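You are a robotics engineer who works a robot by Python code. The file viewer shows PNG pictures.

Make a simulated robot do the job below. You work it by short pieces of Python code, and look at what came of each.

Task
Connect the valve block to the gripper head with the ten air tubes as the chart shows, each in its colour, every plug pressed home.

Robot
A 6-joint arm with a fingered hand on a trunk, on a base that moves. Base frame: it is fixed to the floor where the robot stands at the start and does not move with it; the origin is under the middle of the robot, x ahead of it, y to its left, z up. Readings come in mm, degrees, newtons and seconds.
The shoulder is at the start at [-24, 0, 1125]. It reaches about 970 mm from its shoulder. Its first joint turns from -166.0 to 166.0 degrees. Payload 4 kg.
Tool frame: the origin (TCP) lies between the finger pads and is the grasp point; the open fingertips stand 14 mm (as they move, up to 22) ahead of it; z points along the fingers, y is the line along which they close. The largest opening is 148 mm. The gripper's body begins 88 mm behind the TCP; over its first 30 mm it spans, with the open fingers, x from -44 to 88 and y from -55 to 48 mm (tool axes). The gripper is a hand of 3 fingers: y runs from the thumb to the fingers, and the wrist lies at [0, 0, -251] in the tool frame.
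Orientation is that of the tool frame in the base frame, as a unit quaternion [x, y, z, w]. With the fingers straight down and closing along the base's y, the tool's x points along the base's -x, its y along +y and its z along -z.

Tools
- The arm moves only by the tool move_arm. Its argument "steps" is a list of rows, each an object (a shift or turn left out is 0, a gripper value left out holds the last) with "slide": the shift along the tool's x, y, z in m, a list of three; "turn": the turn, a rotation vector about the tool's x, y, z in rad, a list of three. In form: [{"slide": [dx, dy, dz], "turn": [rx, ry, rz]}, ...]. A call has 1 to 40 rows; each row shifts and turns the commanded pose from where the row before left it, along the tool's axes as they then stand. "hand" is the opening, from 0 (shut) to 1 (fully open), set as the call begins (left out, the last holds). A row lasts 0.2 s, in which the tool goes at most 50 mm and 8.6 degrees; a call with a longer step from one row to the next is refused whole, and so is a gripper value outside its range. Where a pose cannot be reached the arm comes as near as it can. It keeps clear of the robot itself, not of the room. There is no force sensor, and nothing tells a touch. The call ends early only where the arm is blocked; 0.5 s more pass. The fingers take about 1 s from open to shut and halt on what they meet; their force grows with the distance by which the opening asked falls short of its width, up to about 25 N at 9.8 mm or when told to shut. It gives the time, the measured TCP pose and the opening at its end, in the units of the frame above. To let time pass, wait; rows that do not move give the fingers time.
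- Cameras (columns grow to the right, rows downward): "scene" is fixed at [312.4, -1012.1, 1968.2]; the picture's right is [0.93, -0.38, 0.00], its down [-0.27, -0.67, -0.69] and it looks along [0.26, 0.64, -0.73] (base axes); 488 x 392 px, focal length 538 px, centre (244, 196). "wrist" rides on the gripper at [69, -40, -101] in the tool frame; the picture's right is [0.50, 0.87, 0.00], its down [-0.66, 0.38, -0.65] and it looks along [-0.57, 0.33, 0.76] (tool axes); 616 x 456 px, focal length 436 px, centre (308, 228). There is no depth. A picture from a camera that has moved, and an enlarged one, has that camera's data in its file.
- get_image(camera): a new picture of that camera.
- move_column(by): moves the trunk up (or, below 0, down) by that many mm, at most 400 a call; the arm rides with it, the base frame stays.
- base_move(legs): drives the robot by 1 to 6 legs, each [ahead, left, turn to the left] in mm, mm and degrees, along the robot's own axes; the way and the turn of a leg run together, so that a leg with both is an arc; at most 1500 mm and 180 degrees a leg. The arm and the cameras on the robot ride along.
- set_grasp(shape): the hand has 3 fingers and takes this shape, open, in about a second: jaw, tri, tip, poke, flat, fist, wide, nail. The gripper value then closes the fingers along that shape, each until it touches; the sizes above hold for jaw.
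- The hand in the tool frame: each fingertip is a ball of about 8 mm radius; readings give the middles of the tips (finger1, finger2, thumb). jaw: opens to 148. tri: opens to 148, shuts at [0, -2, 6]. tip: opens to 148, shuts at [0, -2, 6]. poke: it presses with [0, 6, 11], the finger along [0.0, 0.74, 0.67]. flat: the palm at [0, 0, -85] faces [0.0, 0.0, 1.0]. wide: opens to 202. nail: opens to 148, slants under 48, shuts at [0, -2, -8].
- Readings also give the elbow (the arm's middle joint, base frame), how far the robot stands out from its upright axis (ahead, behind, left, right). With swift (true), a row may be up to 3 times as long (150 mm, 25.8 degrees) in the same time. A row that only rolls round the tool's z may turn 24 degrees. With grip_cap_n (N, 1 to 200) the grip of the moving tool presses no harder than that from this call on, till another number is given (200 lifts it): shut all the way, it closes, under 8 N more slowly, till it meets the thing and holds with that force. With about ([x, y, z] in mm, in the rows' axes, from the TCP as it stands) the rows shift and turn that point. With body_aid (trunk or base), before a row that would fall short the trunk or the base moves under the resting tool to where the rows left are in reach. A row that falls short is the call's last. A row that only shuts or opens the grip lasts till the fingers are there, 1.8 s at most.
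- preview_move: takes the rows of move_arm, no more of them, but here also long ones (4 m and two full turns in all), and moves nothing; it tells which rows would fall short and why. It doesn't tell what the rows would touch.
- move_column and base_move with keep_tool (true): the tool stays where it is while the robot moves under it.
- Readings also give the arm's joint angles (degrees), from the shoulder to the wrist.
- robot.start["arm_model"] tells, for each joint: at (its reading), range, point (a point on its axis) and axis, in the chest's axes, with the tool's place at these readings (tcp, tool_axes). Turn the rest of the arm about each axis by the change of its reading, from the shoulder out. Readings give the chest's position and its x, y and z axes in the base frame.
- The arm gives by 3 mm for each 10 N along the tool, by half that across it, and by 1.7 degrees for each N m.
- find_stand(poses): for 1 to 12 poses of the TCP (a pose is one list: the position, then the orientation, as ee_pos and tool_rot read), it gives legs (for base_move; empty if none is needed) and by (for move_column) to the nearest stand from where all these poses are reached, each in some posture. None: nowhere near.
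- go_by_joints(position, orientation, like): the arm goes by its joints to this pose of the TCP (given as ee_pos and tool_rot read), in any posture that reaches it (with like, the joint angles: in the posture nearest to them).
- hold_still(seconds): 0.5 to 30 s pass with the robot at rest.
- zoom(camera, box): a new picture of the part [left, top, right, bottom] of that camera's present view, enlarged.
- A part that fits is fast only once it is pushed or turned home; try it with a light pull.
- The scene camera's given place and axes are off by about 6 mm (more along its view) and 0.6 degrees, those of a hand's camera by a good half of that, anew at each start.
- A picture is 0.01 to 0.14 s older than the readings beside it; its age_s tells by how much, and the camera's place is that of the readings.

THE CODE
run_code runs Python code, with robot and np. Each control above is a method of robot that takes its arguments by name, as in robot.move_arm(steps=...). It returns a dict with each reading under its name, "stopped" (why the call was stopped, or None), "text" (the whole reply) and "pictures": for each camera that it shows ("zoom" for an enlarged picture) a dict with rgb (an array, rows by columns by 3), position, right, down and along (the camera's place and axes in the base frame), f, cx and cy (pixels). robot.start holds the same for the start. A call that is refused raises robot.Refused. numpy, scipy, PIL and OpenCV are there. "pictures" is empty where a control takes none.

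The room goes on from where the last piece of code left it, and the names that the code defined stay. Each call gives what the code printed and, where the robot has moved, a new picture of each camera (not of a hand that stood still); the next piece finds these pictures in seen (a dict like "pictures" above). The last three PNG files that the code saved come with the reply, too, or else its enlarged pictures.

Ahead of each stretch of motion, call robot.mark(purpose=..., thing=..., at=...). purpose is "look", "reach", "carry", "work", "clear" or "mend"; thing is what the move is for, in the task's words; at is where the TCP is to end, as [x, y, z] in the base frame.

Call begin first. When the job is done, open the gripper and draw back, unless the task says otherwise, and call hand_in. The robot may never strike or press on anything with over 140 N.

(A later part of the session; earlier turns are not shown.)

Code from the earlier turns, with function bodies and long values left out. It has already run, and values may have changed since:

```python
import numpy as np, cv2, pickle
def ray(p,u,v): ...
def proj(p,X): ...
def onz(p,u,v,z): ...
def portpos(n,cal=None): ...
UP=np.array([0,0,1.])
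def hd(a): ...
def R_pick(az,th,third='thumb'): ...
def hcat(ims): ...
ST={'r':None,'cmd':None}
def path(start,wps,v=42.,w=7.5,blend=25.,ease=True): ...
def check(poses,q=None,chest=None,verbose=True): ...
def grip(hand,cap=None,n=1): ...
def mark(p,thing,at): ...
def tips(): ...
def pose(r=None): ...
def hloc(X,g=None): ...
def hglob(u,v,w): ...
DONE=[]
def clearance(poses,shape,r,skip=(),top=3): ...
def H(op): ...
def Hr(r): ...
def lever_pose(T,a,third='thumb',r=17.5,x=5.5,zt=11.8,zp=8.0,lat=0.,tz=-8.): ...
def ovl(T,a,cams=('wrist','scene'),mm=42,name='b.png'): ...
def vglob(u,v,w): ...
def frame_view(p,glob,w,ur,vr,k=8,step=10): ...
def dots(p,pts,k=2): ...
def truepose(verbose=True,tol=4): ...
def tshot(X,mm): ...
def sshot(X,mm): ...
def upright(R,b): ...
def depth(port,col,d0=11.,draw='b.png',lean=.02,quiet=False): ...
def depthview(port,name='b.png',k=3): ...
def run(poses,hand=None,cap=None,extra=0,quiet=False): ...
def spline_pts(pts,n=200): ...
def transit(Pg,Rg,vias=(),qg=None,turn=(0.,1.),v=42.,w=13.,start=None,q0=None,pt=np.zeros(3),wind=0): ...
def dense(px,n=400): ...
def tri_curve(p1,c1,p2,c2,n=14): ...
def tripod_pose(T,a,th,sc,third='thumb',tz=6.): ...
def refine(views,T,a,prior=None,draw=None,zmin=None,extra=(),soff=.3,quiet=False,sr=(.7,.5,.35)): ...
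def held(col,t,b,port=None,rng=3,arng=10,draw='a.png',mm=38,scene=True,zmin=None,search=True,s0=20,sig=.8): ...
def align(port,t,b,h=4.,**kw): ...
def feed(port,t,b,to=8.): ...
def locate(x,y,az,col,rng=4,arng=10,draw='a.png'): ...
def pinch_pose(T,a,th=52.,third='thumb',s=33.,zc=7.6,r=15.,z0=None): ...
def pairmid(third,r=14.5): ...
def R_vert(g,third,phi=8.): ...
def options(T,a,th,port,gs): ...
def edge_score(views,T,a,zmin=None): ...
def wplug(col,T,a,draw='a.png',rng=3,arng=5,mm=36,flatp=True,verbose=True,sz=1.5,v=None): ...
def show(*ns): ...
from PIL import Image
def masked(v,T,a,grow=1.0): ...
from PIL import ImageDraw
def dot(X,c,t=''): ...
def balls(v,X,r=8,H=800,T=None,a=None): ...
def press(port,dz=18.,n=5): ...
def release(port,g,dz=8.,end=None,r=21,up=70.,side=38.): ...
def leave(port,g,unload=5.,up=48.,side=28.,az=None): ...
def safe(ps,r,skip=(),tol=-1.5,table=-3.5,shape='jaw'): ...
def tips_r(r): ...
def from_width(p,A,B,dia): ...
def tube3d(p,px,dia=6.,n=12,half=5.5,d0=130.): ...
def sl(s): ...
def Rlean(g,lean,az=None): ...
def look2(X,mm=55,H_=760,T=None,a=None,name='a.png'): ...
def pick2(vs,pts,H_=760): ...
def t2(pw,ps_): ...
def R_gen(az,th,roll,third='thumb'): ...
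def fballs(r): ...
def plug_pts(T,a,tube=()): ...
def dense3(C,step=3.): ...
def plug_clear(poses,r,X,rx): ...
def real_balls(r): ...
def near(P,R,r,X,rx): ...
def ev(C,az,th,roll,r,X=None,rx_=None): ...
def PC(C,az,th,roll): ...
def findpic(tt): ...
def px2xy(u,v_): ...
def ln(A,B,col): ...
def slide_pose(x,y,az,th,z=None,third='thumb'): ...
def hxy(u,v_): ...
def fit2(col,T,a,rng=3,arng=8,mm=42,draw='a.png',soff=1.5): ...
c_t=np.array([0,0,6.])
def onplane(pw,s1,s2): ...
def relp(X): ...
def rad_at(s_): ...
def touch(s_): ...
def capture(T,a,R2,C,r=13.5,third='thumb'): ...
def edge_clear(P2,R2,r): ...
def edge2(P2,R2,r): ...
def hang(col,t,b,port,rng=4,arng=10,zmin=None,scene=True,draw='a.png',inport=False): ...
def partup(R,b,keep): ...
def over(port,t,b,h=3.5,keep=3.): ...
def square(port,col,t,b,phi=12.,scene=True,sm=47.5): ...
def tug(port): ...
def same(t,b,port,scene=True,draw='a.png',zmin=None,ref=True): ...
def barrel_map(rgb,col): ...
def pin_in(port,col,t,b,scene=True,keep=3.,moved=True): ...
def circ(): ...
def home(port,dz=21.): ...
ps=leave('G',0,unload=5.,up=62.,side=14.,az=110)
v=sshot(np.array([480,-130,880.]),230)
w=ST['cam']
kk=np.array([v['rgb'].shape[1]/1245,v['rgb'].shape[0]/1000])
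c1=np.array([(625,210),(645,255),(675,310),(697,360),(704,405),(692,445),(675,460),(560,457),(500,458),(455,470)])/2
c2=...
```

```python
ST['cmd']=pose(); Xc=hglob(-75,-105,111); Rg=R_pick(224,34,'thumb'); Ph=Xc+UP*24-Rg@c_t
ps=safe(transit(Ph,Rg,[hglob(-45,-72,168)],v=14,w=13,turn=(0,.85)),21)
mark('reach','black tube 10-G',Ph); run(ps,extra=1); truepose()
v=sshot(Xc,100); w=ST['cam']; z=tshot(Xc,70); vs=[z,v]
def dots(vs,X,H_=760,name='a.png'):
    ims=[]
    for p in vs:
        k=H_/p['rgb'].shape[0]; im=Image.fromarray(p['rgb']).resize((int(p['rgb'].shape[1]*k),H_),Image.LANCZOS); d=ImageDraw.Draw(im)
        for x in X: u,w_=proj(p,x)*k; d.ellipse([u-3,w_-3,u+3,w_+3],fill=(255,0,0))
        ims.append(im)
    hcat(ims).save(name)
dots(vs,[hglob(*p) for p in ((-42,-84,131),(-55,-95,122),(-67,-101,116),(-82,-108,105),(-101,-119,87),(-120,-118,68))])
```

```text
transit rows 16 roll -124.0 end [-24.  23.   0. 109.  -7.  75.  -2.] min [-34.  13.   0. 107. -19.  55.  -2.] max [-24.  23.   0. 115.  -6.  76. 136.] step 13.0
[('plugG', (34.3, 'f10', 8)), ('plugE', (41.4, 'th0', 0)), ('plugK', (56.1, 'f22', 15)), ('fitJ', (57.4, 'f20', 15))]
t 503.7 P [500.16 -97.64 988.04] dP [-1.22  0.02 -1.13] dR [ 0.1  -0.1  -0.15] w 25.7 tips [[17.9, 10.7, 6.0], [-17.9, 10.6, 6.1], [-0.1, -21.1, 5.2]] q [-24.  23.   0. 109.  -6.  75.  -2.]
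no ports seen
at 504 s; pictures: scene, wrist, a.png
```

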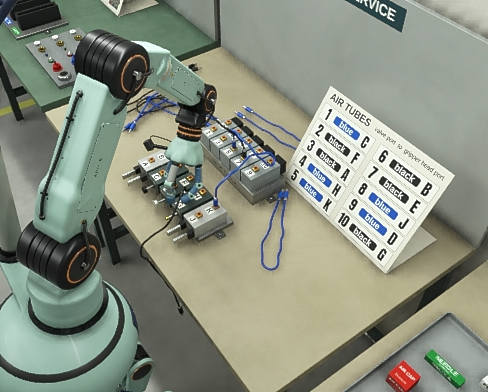

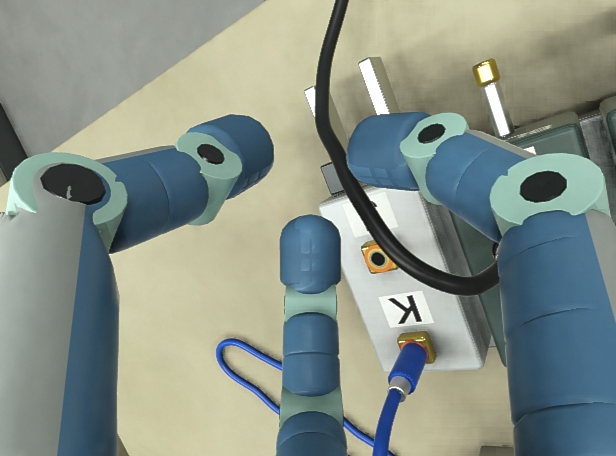

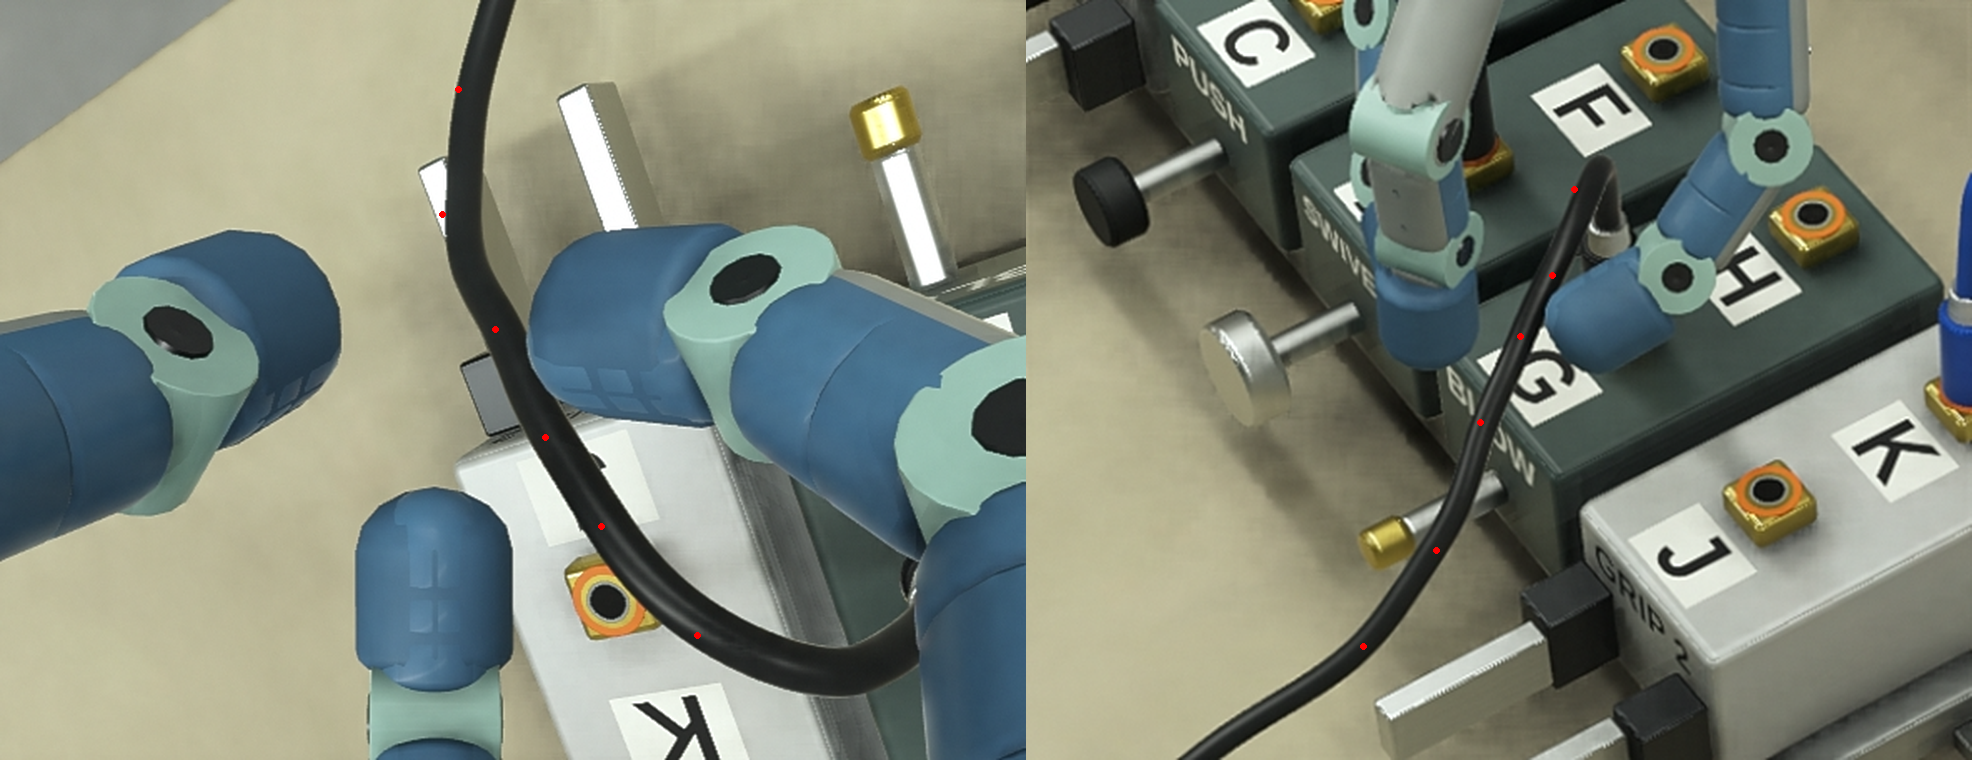

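```python
ST['cmd']=pose(); Pg=Xc-UP*4-Rg@c_t
ps=safe(path(ST['cmd'],[(Pg,Rg)],v=9),21); mark('reach','black tube 10-G',Pg); run(ps,extra=1)
grip(H(7),cap=14,n=2)
vs=look2(Xc,60)
```

```text
[('plugG', (27.4, 'f11', 4)), ('fitJ', (32.0, 'f20', 4)), ('mod', (33.8, 'f20', 4)), ('plugK', (34.3, 'f22', 4))]
t 505.1 P [502.97 -98.84 961.72] dP [ 1.6  -1.18  0.55] dR [ 0.15  0.   -0.15] w 25.7 tips [[17.9, 10.7, 6.0], [-17.9, 10.6, 6.1], [-0.1, -21.1, 5.2]] q [-24.  26.   0. 110.  -7.  71.  -2.]
t 506.6 P [502.89 -98.9  961.81] dP [ 1.51 -1.24  0.63] dR [ 0.17 -0.   -0.15] w 8.5 tips [[9.0, 5.5, 5.0], [-7.4, 5.5, 4.7], [0.1, -9.6, 5.1]] q [-24.  26.   0. 110.  -7.  71.  -2.]
at 507 s; pictures: scene, wrist, a.png
```

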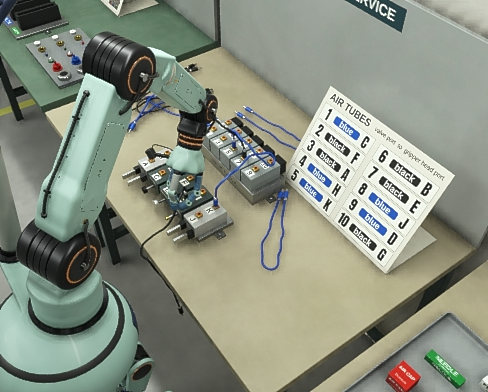

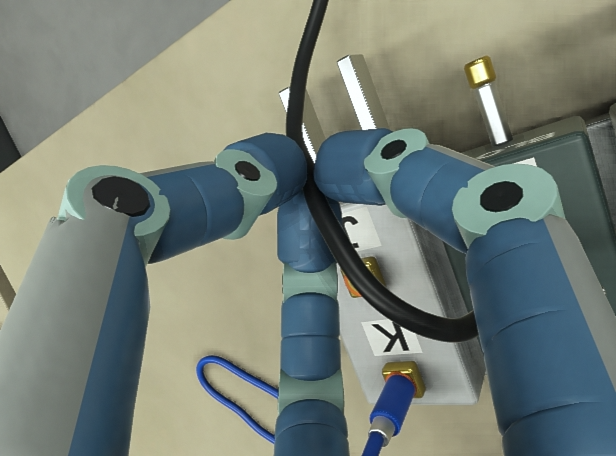

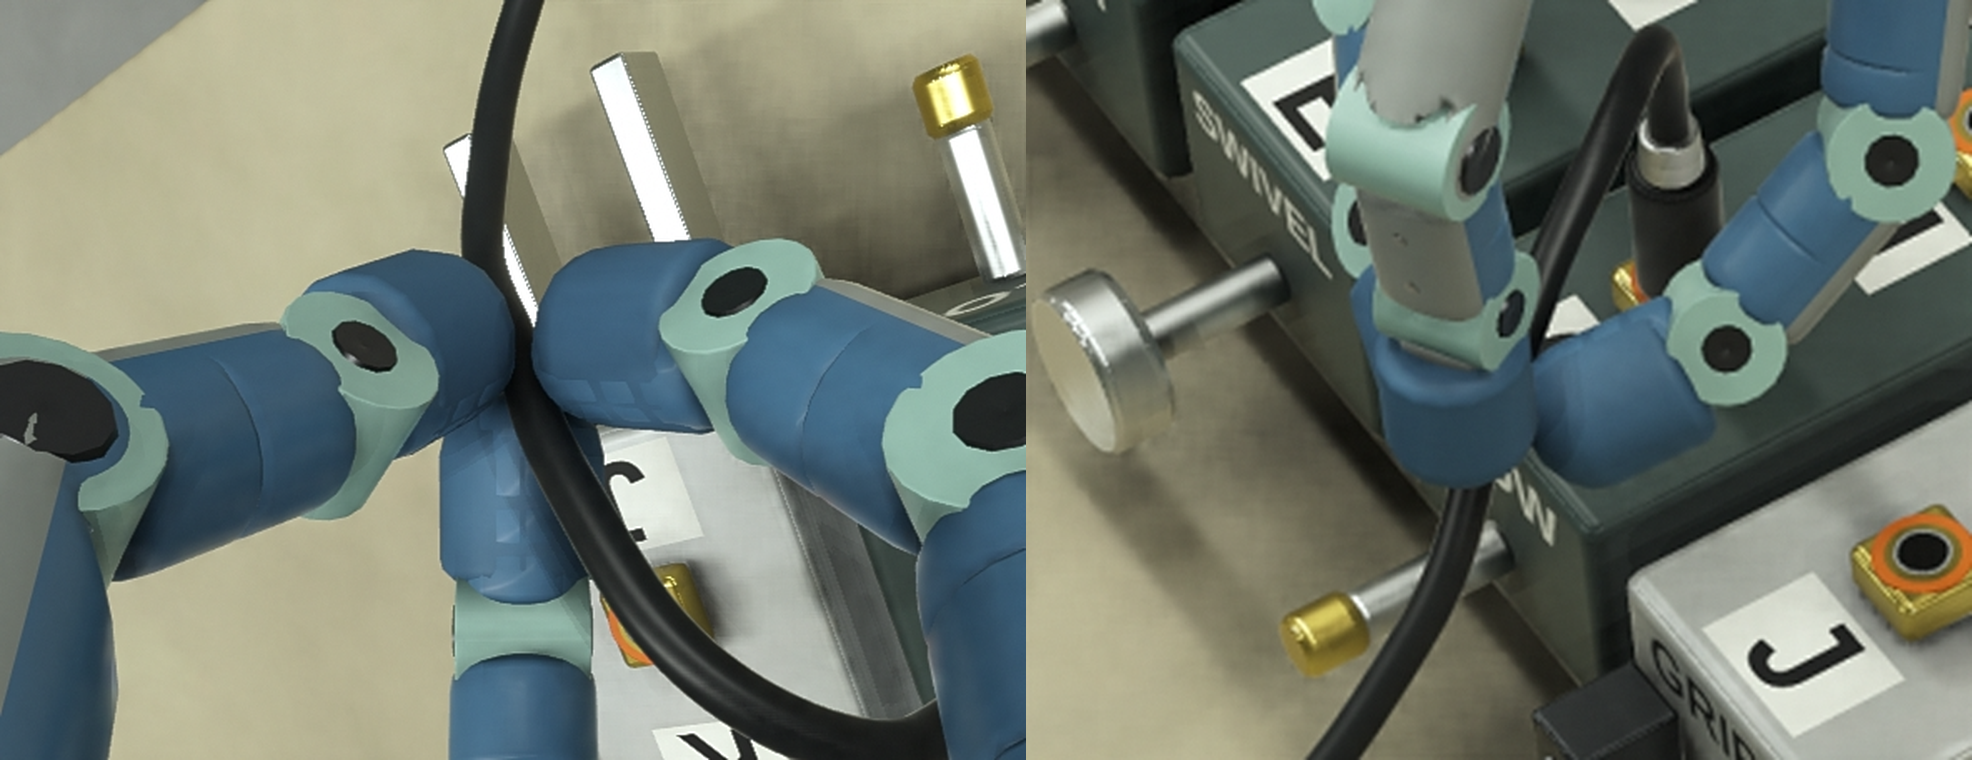

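```python
ST['cmd']=pose()
def HC(u,v_,w_,az,th,third='thumb'):
    R2=R_pick(az,th,third); return hglob(u,v_,w_)-R2@c_t,R2
wp=[HC(-82,-125,118,234,38),HC(-92,-170,135,250,46),HC(-102,-260,150,262,58)]
ps=safe(path(ST['cmd'],wp,v=18,w=7),12); check(ps)
mark('work','black tube 10-G',ps[-1][0]); run(ps,extra=1)
v=sshot(np.array([480,-180,900.]),260); Image.fromarray(v['rgb']).resize((996,800),Image.LANCZOS).save('c.png'); depthview('G',name='a.png')
```

```text
[('plugG', (31.1, 'f11', 0)), ('mod', (39.6, 'f20', 0)), ('fitJ', (40.6, 'f20', 0)), ('plugK', (41.0, 'f22', 0))]
rows 11 ik err 0.06 end [-24.  23.   0. 125. -40.  79. -16.] min [-27.  23.   0. 110. -40.  71. -16.] max [-24.  26.   0. 125.  -7.  79.  -2.] step 4.0
t 509.2 P [ 510.79 -251.28 1000.17] dP [ 0.77  0.66 -2.21] dR [0.09 0.07 0.05] w 7.1 tips [[10.0, 5.1, 6.4], [-10.3, 6.5, 6.2], [-0.2, -10.2, 6.1]] q [-24.  24.   0. 125. -39.  78. -15.]
at 509 s; pictures: scene, wrist, c.png, a.png
```

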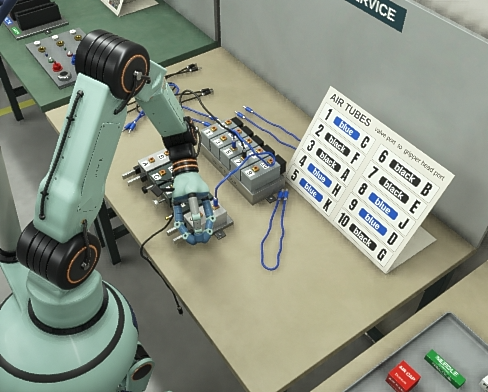

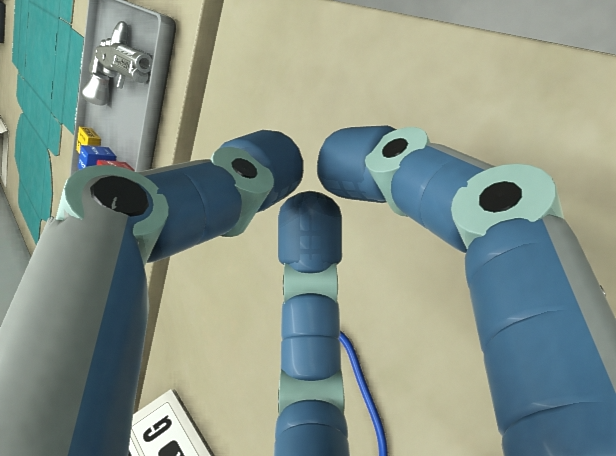

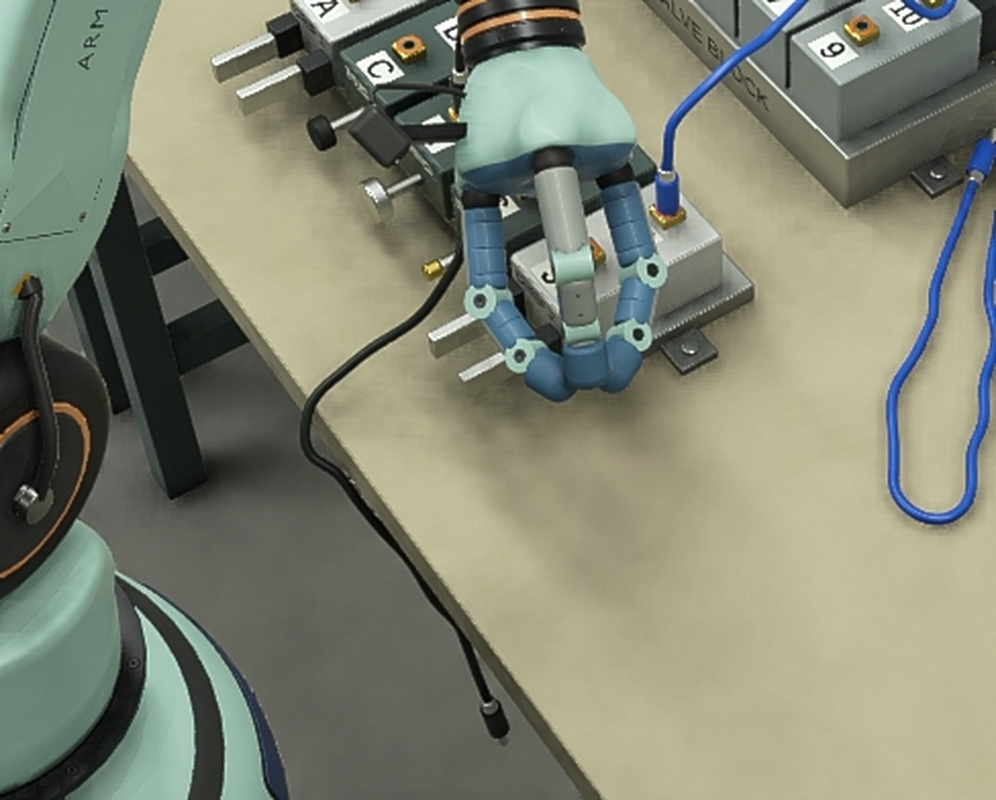

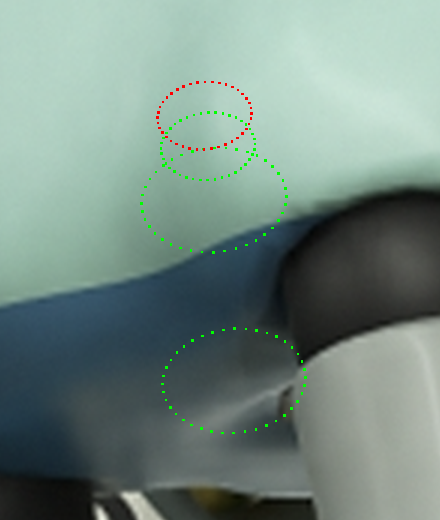

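```python
v=sshot(np.array([420,-60,700.]),380); Image.fromarray(v['rgb']).resize((1245,1000),Image.LANCZOS).save('c.png')
kk=np.array([v['rgb'].shape[1]/1245,v['rgb'].shape[0]/1000])
v2=sshot(np.array([480,-180,900.]),260); k2=v2['rgb'].shape[1]/996
d=ray(v2,493*k2,718*k2); o=v2['position']
for u_ in (-230,-210,-195,-180,-160,-140):
    A=hloc(o); B=hloc(o+d); t_=(u_-A[0])/(B[0]-A[0]); print(u_,hloc(o+d*t_).round())
print('leg foot',hloc(onz(v2,185*k2,490*k2,0.)),hloc(onz(v2,170*k2,497*k2,0.)))
z=sshot(o+d*1600,60); Image.fromarray(z['rgb']).resize((697,560)).save('a.png')
```

```text
-230 [-230. -384.  130.]
-210 [-210. -336.   47.]
-195 [-195. -301.  -15.]
-180 [-180. -266.  -77.]
-160 [-160. -218. -160.]
-140 [-140. -171. -243.]
leg foot [-101.83  546.18 -849.2 ] [-116.62  546.98 -849.2 ]
at 509 s; pictures: c.png, a.png
```

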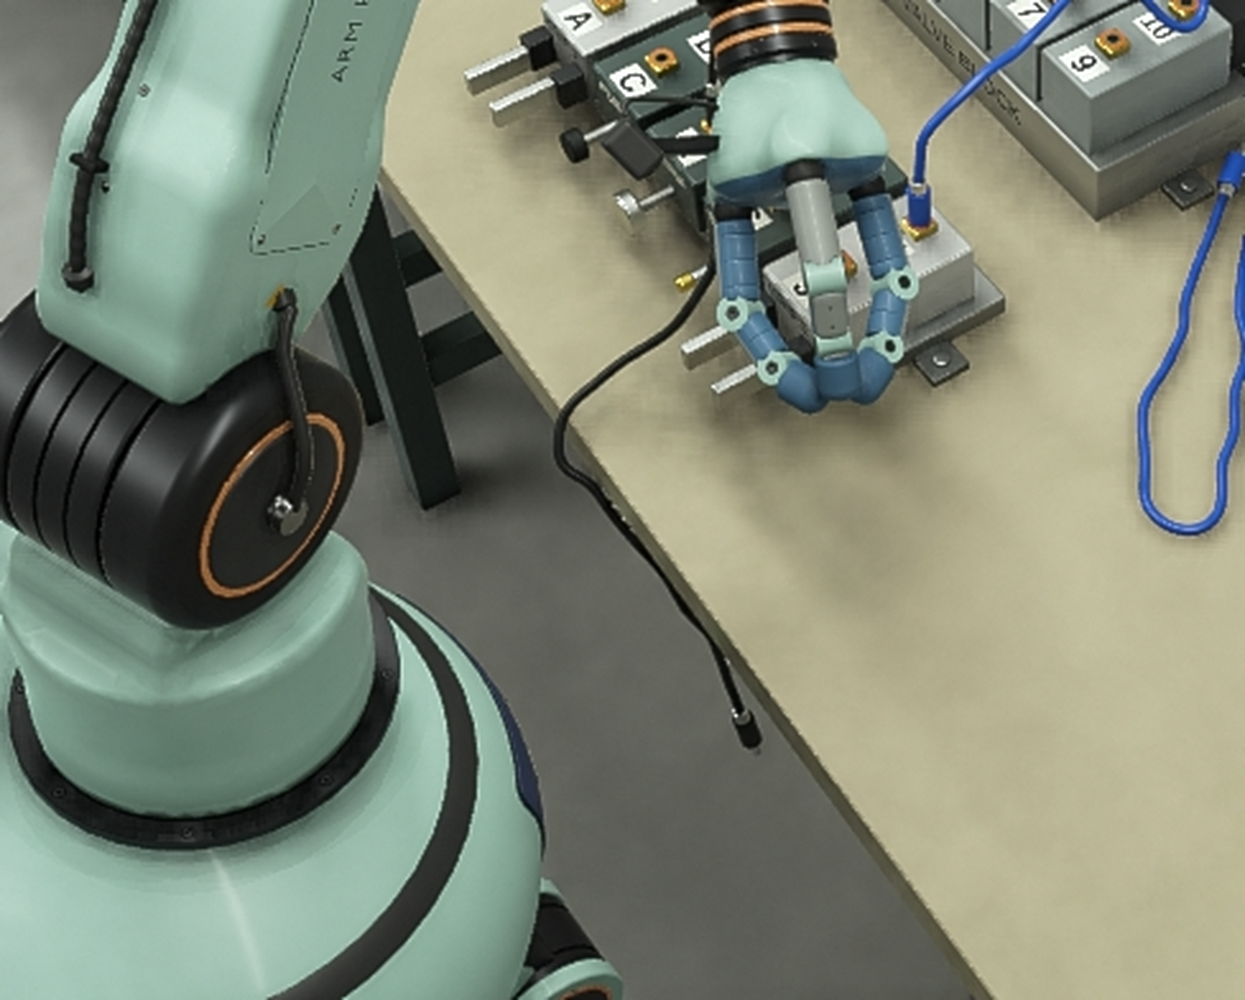

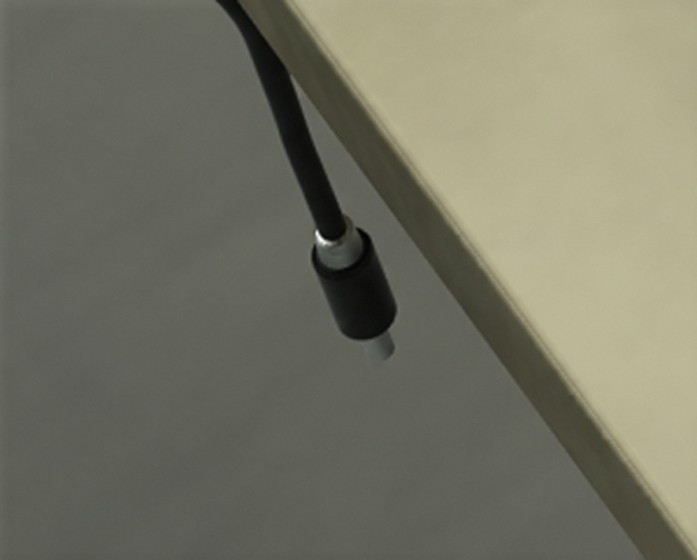

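```python
ST['cmd']=pose(); Rg=R_pick(251,0.01,'thumb'); Xc=hglob(-78,-106,108); Cc=Xc-hd(131)*6
ps=safe(transit(Cc+UP*32-Rg@c_t,Rg,[hglob(-90,-170,165)],v=24,w=10),24)
mark('mend','black tube 10-G',ps[-1][0]); run(ps,hand=Hr(24),cap=200,extra=1); truepose()
vs=[tshot(Xc,80),sshot(Xc,100)]; dots(vs,[hglob(*p) for p in ((-42,-84,131),(-55,-95,122),(-67,-101,116),(-82,-108,105),(-101,-119,87),(-120,-118,68))])
```

```text
transit rows 9 roll 11.0 end [-20.   1.   0. 134.  -4.  38. -34.] min [-25.   1.   0. 125. -39.  38. -34.] max [-20.  24.   0. 134.  -4.  78. -15.] step 7.0
[('plugG', (53.0, 'f20', 8)), ('fitJ', (67.1, 'f20', 8)), ('plugK', (71.8, 'f20', 8)), ('mod', (73.5, 'f20', 8))]
t 511.9 P [ 498.5  -104.77  998.11] dP [-1.72  1.42  2.91] dR [-0.38  0.13  0.34] w 31.8 tips [[20.1, 10.9, 5.6], [-21.0, 12.1, 5.9], [-0.4, -23.6, 5.9]] q [-21.   0.   0. 134.  -4.  39. -34.]
ports ['J'] shift [ 0.24 -0.62  0.13] rot [-0.02 -0.01 -0.02] res 0.02
at 512 s; pictures: scene, wrist, a.png
```

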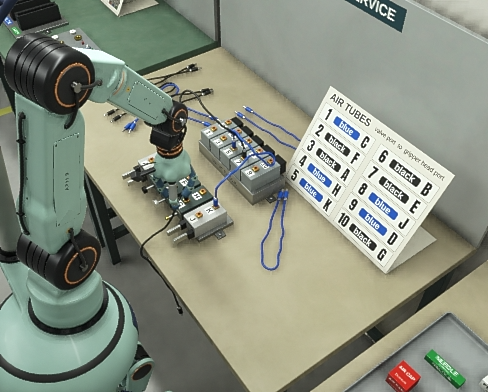

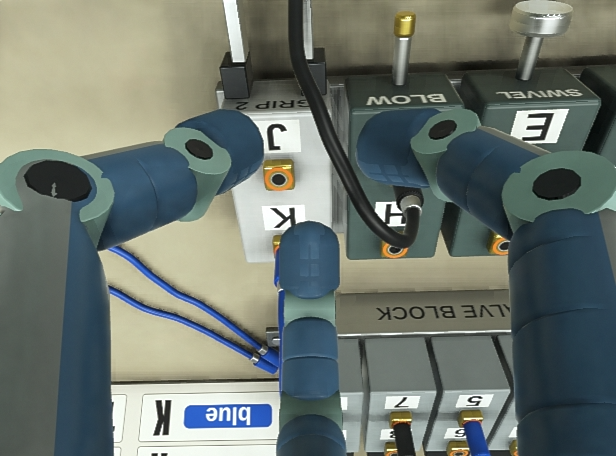

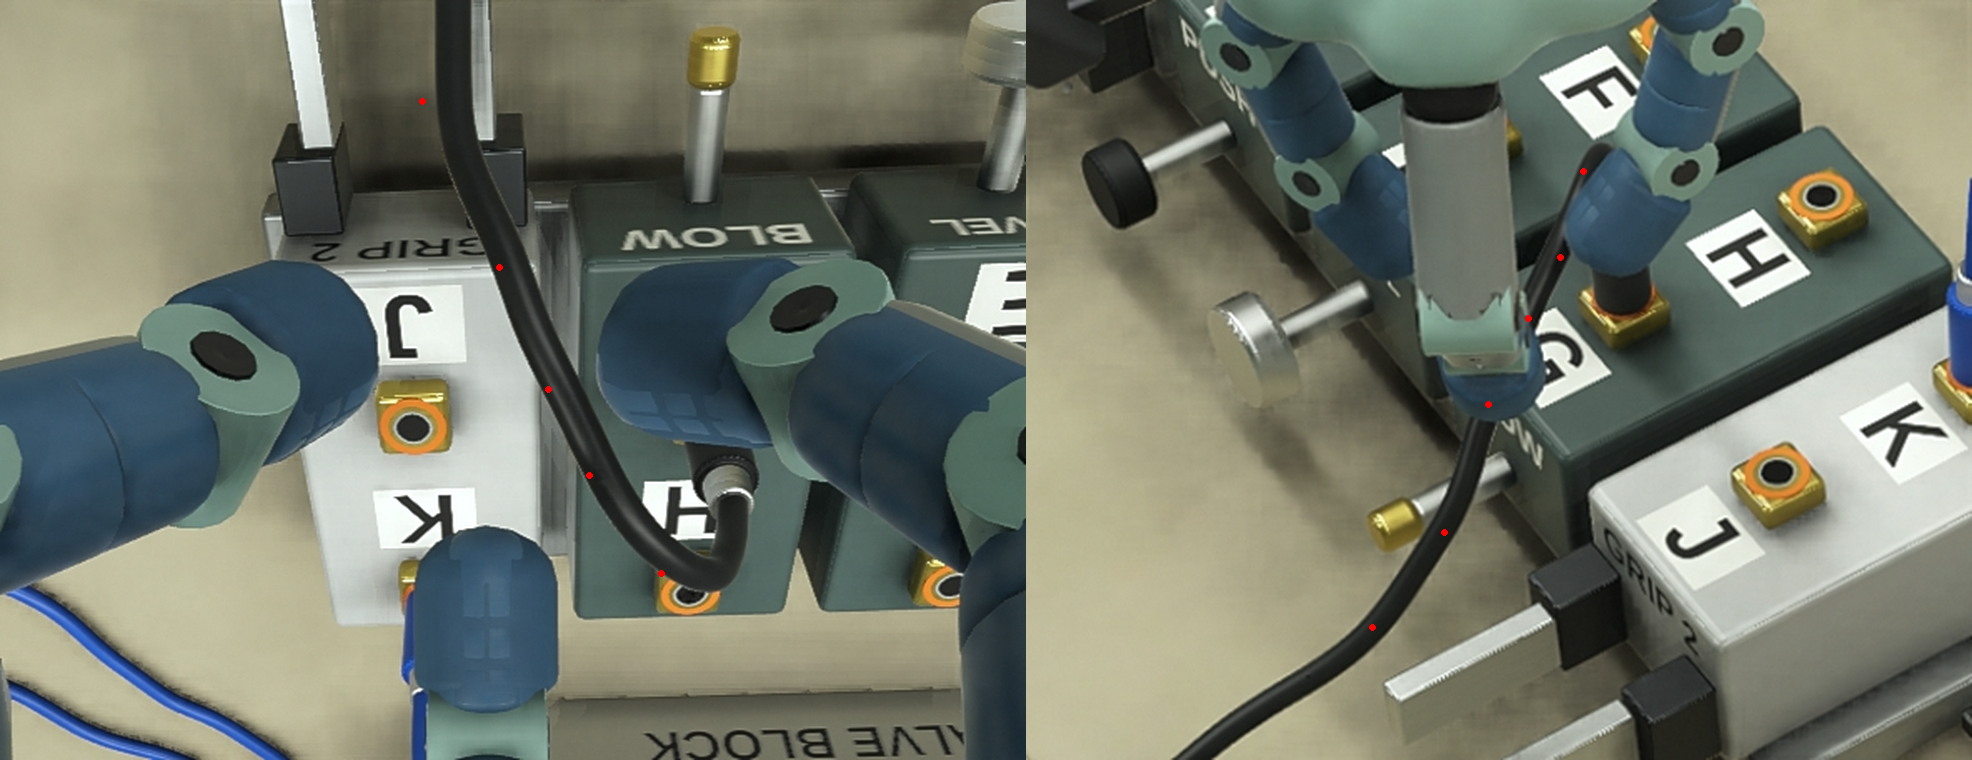

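```python
import inspect, os
print(pose())
print(tips())
print(ST.keys())
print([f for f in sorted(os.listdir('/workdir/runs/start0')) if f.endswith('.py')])
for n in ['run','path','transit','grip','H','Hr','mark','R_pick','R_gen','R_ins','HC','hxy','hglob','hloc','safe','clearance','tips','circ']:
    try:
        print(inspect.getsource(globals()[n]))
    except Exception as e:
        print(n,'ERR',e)
```

```text
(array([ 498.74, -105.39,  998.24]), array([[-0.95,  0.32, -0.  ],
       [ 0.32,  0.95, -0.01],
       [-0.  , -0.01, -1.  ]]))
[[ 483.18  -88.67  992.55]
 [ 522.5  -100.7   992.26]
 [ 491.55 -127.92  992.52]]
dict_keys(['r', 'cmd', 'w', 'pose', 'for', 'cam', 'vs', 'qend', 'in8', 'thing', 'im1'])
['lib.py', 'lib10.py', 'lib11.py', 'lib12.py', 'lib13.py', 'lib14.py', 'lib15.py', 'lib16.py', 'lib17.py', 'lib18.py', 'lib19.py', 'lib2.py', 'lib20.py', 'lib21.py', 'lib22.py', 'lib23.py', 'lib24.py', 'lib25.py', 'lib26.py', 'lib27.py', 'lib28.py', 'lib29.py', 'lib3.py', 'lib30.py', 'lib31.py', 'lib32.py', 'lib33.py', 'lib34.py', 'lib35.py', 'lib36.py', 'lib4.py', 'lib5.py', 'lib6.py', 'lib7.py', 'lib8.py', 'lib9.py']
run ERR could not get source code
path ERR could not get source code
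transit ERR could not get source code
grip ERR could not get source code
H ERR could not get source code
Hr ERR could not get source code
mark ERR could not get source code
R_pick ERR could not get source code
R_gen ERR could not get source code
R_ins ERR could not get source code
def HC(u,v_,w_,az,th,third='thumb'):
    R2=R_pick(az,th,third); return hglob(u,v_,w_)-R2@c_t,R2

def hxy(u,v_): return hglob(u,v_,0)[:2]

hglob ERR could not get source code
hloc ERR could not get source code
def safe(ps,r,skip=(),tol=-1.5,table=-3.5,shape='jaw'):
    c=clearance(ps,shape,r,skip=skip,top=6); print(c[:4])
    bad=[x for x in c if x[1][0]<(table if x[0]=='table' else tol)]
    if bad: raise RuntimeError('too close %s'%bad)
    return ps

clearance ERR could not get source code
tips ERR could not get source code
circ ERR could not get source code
at 512 s; pictures: none, as the robot has not moved
```

```python
def allsrc():
    d={}
    files=['lib.py']+['lib%d.py'%i for i in range(2,37)]
    import ast
    for f in files:
        s=open('/workdir/runs/start0/'+f).read()
        try: t=ast.parse(s)
        except Exception as e: print(f,e); continue
        for n in t.body:
            if isinstance(n,ast.FunctionDef): d[n.name]=(f,ast.get_source_segment(s,n))
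    return d
SRC=allsrc()
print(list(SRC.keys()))
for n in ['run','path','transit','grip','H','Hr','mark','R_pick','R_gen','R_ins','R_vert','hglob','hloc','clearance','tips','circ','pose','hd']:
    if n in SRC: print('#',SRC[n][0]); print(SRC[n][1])
```

```text
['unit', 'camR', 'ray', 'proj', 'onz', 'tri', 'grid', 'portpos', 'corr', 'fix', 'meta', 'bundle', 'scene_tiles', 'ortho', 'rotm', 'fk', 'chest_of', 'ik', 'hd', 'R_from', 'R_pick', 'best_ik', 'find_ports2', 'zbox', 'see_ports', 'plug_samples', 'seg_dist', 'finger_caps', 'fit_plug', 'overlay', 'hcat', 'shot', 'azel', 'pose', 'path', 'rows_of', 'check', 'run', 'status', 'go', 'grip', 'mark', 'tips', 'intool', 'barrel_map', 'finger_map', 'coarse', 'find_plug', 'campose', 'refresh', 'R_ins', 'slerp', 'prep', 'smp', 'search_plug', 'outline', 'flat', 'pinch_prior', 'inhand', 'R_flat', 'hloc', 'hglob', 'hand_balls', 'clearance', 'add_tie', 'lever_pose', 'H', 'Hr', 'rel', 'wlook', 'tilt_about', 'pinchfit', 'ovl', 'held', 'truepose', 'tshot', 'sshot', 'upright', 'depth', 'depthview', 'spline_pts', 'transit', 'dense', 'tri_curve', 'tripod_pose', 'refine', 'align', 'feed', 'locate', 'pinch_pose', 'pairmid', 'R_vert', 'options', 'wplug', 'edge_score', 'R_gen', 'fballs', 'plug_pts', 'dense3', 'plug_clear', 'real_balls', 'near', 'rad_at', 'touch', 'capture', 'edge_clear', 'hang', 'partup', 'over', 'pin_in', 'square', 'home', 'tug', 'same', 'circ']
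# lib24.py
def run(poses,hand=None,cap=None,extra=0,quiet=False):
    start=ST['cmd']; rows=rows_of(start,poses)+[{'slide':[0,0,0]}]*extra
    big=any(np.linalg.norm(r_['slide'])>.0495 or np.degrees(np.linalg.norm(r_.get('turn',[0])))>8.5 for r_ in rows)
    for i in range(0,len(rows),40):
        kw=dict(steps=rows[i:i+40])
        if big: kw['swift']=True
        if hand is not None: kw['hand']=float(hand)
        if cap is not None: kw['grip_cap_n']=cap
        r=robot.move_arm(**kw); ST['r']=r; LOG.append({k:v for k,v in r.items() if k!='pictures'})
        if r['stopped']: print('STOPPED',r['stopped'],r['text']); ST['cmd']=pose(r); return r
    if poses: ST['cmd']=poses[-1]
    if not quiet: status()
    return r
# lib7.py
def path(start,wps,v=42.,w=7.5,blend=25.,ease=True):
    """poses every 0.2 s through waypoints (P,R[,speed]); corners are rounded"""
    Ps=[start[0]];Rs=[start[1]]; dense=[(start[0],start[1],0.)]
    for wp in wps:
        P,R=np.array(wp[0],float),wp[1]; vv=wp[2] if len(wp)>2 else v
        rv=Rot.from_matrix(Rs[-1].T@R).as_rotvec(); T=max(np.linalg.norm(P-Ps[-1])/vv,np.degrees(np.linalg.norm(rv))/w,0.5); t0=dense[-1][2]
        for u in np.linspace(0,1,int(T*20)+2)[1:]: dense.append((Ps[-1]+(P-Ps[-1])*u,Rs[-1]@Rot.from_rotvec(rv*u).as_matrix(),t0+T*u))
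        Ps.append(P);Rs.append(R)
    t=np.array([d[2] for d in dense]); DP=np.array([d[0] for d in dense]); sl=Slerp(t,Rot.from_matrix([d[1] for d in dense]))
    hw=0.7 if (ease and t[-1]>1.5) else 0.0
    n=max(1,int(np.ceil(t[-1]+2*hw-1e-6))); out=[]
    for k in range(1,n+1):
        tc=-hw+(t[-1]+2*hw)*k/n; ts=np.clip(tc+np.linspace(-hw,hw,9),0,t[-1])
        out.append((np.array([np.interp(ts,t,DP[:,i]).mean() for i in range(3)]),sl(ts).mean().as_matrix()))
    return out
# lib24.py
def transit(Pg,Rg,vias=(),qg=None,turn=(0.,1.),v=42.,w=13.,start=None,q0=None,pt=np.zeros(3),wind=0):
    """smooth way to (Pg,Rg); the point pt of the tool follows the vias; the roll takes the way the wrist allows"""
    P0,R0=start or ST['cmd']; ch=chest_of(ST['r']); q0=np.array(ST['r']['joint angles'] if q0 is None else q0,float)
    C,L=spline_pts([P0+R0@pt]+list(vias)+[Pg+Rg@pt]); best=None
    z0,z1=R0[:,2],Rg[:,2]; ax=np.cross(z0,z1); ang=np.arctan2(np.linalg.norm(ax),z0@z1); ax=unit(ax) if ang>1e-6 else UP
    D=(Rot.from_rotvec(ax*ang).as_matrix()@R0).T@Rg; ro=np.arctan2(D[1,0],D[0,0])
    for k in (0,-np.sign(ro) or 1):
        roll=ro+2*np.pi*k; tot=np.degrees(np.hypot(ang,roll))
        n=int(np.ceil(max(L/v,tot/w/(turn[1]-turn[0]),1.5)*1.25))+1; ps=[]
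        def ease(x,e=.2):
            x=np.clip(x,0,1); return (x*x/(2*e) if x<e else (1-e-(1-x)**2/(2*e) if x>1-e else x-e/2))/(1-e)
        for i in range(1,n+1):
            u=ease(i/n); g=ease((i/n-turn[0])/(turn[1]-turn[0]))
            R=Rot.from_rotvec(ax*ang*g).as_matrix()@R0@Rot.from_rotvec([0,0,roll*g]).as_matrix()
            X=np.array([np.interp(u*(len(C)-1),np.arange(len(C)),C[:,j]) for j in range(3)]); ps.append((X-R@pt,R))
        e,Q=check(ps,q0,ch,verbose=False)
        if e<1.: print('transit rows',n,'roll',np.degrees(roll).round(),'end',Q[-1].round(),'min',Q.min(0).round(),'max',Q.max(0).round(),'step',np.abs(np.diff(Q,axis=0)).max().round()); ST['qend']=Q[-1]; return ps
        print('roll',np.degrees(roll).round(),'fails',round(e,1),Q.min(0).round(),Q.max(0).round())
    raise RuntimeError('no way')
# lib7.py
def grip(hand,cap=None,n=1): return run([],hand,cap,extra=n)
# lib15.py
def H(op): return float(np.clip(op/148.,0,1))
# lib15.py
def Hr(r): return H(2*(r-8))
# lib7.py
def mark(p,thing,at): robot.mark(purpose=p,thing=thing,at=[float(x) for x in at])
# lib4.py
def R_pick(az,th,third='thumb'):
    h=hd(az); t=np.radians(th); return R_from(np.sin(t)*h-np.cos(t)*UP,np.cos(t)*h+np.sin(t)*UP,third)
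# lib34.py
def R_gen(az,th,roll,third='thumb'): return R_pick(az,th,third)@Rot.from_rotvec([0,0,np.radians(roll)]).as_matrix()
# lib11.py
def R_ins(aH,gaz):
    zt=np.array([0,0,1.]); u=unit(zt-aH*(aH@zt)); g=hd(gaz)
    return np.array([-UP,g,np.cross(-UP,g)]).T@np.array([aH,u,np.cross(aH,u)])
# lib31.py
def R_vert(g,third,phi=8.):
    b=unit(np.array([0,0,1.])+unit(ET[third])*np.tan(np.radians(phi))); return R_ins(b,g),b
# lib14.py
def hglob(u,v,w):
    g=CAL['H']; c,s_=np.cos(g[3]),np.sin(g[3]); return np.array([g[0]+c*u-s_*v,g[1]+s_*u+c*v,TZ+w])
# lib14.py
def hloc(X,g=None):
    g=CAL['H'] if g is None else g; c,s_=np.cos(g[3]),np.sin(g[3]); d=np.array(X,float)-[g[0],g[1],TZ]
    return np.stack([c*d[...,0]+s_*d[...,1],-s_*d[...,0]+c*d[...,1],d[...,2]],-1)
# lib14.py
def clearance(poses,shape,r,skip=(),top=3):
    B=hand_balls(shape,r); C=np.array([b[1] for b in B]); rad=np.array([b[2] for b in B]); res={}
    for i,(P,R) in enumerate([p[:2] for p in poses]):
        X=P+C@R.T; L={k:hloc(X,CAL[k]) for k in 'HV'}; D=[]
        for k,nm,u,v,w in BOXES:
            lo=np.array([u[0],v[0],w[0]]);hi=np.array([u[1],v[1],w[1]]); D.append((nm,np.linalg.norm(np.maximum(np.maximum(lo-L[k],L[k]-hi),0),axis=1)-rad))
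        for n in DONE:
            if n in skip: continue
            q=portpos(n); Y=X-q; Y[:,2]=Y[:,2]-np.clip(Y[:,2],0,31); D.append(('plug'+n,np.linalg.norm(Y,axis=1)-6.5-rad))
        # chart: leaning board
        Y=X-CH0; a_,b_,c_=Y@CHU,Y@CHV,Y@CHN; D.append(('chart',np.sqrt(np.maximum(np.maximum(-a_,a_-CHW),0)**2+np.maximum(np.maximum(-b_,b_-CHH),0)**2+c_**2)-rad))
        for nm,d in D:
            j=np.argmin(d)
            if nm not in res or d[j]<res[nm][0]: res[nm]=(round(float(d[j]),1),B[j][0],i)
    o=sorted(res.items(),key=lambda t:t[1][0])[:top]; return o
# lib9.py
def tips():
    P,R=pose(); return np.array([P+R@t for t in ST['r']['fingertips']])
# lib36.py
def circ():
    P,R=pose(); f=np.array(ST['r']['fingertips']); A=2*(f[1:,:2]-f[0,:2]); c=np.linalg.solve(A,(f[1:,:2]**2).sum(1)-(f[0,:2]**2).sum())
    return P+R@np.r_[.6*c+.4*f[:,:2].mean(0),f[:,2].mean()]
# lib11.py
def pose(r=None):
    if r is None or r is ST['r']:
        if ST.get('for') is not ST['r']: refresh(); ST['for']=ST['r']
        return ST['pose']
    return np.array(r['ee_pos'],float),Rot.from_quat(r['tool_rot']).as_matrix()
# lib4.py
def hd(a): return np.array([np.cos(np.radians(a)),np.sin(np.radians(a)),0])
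at 512 s; pictures: none, as the robot has not moved
```

```python
import glob
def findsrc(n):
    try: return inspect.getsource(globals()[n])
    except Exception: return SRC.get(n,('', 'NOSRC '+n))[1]
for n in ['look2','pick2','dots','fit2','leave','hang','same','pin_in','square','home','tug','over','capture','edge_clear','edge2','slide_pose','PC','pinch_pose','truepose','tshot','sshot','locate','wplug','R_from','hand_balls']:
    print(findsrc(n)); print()
```

```text
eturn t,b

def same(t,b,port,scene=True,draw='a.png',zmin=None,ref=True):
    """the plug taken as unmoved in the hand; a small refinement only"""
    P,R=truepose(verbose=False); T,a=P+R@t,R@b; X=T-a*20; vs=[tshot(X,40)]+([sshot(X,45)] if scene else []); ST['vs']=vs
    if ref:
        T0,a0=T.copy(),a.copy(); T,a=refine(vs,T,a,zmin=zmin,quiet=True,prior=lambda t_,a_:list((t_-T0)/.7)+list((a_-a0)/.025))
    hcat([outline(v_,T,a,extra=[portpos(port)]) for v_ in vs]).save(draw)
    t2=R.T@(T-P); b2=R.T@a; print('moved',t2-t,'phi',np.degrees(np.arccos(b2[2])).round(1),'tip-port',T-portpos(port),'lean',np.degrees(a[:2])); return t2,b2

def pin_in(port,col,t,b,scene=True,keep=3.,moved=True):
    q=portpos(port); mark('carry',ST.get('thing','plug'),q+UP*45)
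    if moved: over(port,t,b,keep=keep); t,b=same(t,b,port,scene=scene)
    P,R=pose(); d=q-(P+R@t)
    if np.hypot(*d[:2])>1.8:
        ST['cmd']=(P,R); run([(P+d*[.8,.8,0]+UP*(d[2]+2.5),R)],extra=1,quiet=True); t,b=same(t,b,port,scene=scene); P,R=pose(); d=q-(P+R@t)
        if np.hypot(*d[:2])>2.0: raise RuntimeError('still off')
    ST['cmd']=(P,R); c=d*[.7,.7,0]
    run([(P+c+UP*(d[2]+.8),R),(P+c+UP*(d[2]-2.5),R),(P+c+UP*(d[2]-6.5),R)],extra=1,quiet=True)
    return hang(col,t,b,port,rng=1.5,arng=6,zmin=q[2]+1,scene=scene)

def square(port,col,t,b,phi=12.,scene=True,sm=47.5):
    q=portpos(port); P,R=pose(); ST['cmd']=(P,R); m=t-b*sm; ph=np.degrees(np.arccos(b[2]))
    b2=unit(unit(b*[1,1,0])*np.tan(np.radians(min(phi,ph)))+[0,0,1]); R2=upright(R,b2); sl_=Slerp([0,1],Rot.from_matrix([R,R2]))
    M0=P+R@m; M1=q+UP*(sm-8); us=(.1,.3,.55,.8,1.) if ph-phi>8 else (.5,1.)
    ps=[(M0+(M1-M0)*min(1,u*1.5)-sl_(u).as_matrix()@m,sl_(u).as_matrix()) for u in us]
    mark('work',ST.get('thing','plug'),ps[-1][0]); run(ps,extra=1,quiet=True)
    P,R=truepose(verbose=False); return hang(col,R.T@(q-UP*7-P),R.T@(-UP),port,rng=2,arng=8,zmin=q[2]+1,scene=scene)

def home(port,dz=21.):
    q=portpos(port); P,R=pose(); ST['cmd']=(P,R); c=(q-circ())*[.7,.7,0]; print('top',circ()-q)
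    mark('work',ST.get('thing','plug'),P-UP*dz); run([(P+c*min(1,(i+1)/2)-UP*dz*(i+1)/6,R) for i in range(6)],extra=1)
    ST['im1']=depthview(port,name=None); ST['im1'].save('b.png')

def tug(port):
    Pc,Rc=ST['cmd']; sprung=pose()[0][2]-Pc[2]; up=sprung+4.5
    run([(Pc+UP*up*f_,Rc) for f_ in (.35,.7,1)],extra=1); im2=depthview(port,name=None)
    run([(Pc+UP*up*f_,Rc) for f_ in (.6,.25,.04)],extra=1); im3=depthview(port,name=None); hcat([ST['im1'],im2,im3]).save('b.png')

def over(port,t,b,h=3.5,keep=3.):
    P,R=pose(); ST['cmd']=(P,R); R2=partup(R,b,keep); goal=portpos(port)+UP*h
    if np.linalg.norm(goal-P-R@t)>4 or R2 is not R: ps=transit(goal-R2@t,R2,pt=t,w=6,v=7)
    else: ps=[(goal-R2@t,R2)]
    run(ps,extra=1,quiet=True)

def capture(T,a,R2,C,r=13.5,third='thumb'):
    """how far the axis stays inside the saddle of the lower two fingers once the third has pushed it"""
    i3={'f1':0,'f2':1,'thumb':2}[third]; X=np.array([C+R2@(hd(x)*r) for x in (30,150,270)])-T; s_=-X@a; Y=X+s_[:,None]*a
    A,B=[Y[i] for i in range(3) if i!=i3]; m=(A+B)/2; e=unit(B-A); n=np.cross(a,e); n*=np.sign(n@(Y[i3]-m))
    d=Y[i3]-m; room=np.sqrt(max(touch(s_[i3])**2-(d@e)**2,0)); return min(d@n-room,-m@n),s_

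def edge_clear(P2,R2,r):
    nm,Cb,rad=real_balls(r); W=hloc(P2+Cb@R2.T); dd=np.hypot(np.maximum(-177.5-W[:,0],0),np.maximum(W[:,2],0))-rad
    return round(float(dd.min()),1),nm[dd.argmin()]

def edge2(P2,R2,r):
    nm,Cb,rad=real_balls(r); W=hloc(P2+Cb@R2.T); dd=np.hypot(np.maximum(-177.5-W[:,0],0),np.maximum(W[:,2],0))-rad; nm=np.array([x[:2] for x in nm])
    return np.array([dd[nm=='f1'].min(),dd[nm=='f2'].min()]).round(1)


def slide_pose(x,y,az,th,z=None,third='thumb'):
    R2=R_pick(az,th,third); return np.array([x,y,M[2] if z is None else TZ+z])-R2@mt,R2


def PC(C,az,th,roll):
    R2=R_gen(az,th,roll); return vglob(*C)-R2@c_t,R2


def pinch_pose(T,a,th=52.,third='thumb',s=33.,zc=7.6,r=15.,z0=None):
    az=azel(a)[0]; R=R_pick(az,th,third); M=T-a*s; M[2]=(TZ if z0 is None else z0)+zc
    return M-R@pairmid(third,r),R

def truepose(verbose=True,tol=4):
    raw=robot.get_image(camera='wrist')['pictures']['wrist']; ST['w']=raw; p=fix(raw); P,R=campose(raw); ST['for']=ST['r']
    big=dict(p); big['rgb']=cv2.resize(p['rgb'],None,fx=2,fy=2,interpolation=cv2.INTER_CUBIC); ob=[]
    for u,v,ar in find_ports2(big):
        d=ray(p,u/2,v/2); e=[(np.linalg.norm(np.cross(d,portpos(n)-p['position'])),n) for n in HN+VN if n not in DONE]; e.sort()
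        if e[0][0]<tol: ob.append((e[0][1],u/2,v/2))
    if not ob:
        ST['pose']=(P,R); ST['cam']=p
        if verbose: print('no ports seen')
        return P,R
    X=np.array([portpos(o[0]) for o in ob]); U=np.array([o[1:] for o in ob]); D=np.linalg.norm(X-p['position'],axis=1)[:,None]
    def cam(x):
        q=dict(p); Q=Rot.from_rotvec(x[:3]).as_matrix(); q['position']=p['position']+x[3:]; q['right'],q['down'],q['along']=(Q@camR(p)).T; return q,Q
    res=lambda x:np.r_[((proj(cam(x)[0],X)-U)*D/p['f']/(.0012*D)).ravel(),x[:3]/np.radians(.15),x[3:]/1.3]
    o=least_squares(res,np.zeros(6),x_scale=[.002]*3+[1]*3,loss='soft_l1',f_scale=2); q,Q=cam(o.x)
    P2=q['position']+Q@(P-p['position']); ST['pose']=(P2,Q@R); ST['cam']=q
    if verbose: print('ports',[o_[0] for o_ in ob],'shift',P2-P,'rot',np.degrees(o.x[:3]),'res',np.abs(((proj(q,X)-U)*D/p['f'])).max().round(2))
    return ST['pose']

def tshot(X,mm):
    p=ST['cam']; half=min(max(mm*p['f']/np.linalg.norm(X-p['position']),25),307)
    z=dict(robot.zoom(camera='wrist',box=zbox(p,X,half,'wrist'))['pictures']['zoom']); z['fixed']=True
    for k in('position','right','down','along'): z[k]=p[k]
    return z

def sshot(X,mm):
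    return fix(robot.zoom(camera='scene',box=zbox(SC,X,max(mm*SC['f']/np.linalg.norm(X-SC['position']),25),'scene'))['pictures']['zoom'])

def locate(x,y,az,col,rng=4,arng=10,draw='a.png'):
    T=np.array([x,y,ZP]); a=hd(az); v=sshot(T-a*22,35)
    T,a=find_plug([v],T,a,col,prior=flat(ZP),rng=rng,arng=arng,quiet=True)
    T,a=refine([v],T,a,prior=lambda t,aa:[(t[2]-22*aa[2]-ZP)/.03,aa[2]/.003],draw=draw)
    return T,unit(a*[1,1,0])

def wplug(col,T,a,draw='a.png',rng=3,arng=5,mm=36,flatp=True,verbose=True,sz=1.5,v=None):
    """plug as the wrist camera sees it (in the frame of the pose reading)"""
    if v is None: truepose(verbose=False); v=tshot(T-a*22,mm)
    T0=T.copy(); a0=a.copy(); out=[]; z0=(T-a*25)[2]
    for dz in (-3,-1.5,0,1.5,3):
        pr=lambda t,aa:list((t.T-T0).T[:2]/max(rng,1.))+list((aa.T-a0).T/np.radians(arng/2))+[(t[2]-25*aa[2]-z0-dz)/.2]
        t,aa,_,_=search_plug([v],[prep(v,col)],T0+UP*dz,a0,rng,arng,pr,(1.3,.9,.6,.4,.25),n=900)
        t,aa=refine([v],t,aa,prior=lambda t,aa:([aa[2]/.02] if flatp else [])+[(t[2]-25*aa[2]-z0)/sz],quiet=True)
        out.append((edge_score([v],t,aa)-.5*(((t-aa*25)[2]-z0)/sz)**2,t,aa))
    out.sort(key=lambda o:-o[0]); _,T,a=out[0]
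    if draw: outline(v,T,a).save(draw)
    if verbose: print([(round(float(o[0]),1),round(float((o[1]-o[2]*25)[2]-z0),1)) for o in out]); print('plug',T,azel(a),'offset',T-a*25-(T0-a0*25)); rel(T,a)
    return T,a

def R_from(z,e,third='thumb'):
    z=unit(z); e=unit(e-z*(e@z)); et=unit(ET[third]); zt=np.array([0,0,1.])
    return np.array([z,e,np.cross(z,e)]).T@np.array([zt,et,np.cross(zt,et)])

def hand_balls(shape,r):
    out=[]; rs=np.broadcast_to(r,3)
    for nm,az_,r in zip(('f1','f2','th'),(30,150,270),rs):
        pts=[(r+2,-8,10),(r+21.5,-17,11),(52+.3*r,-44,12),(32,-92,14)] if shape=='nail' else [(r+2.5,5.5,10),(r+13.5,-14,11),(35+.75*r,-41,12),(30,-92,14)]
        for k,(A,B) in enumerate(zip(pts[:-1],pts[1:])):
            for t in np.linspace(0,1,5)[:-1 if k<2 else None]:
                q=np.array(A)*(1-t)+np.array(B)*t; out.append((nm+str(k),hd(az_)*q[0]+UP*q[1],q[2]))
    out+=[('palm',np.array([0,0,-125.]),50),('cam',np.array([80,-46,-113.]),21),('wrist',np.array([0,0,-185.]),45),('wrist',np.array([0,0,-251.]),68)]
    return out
at 512 s; pictures: none, as the robot has not moved
```

```python
from PIL import Image
a=robot.get_image(camera='scene')['pictures']['scene']; b=robot.get_image(camera='wrist')['pictures']['wrist']
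Image.fromarray(b['rgb']).resize((1232,912)).save('w.png')
z=robot.zoom(camera='scene',box=[100,60,400,301])['pictures']['zoom']
Image.fromarray(z['rgb']).save('z.png'); print(z['rgb'].shape)
print(ST['r']['joint angles'])
```

```text
(392, 488, 3)
[-20.8, 0.5, 0.0, 133.7, -4.5, 39.3, -33.9]
at 512 s; pictures: w.png, z.png
```

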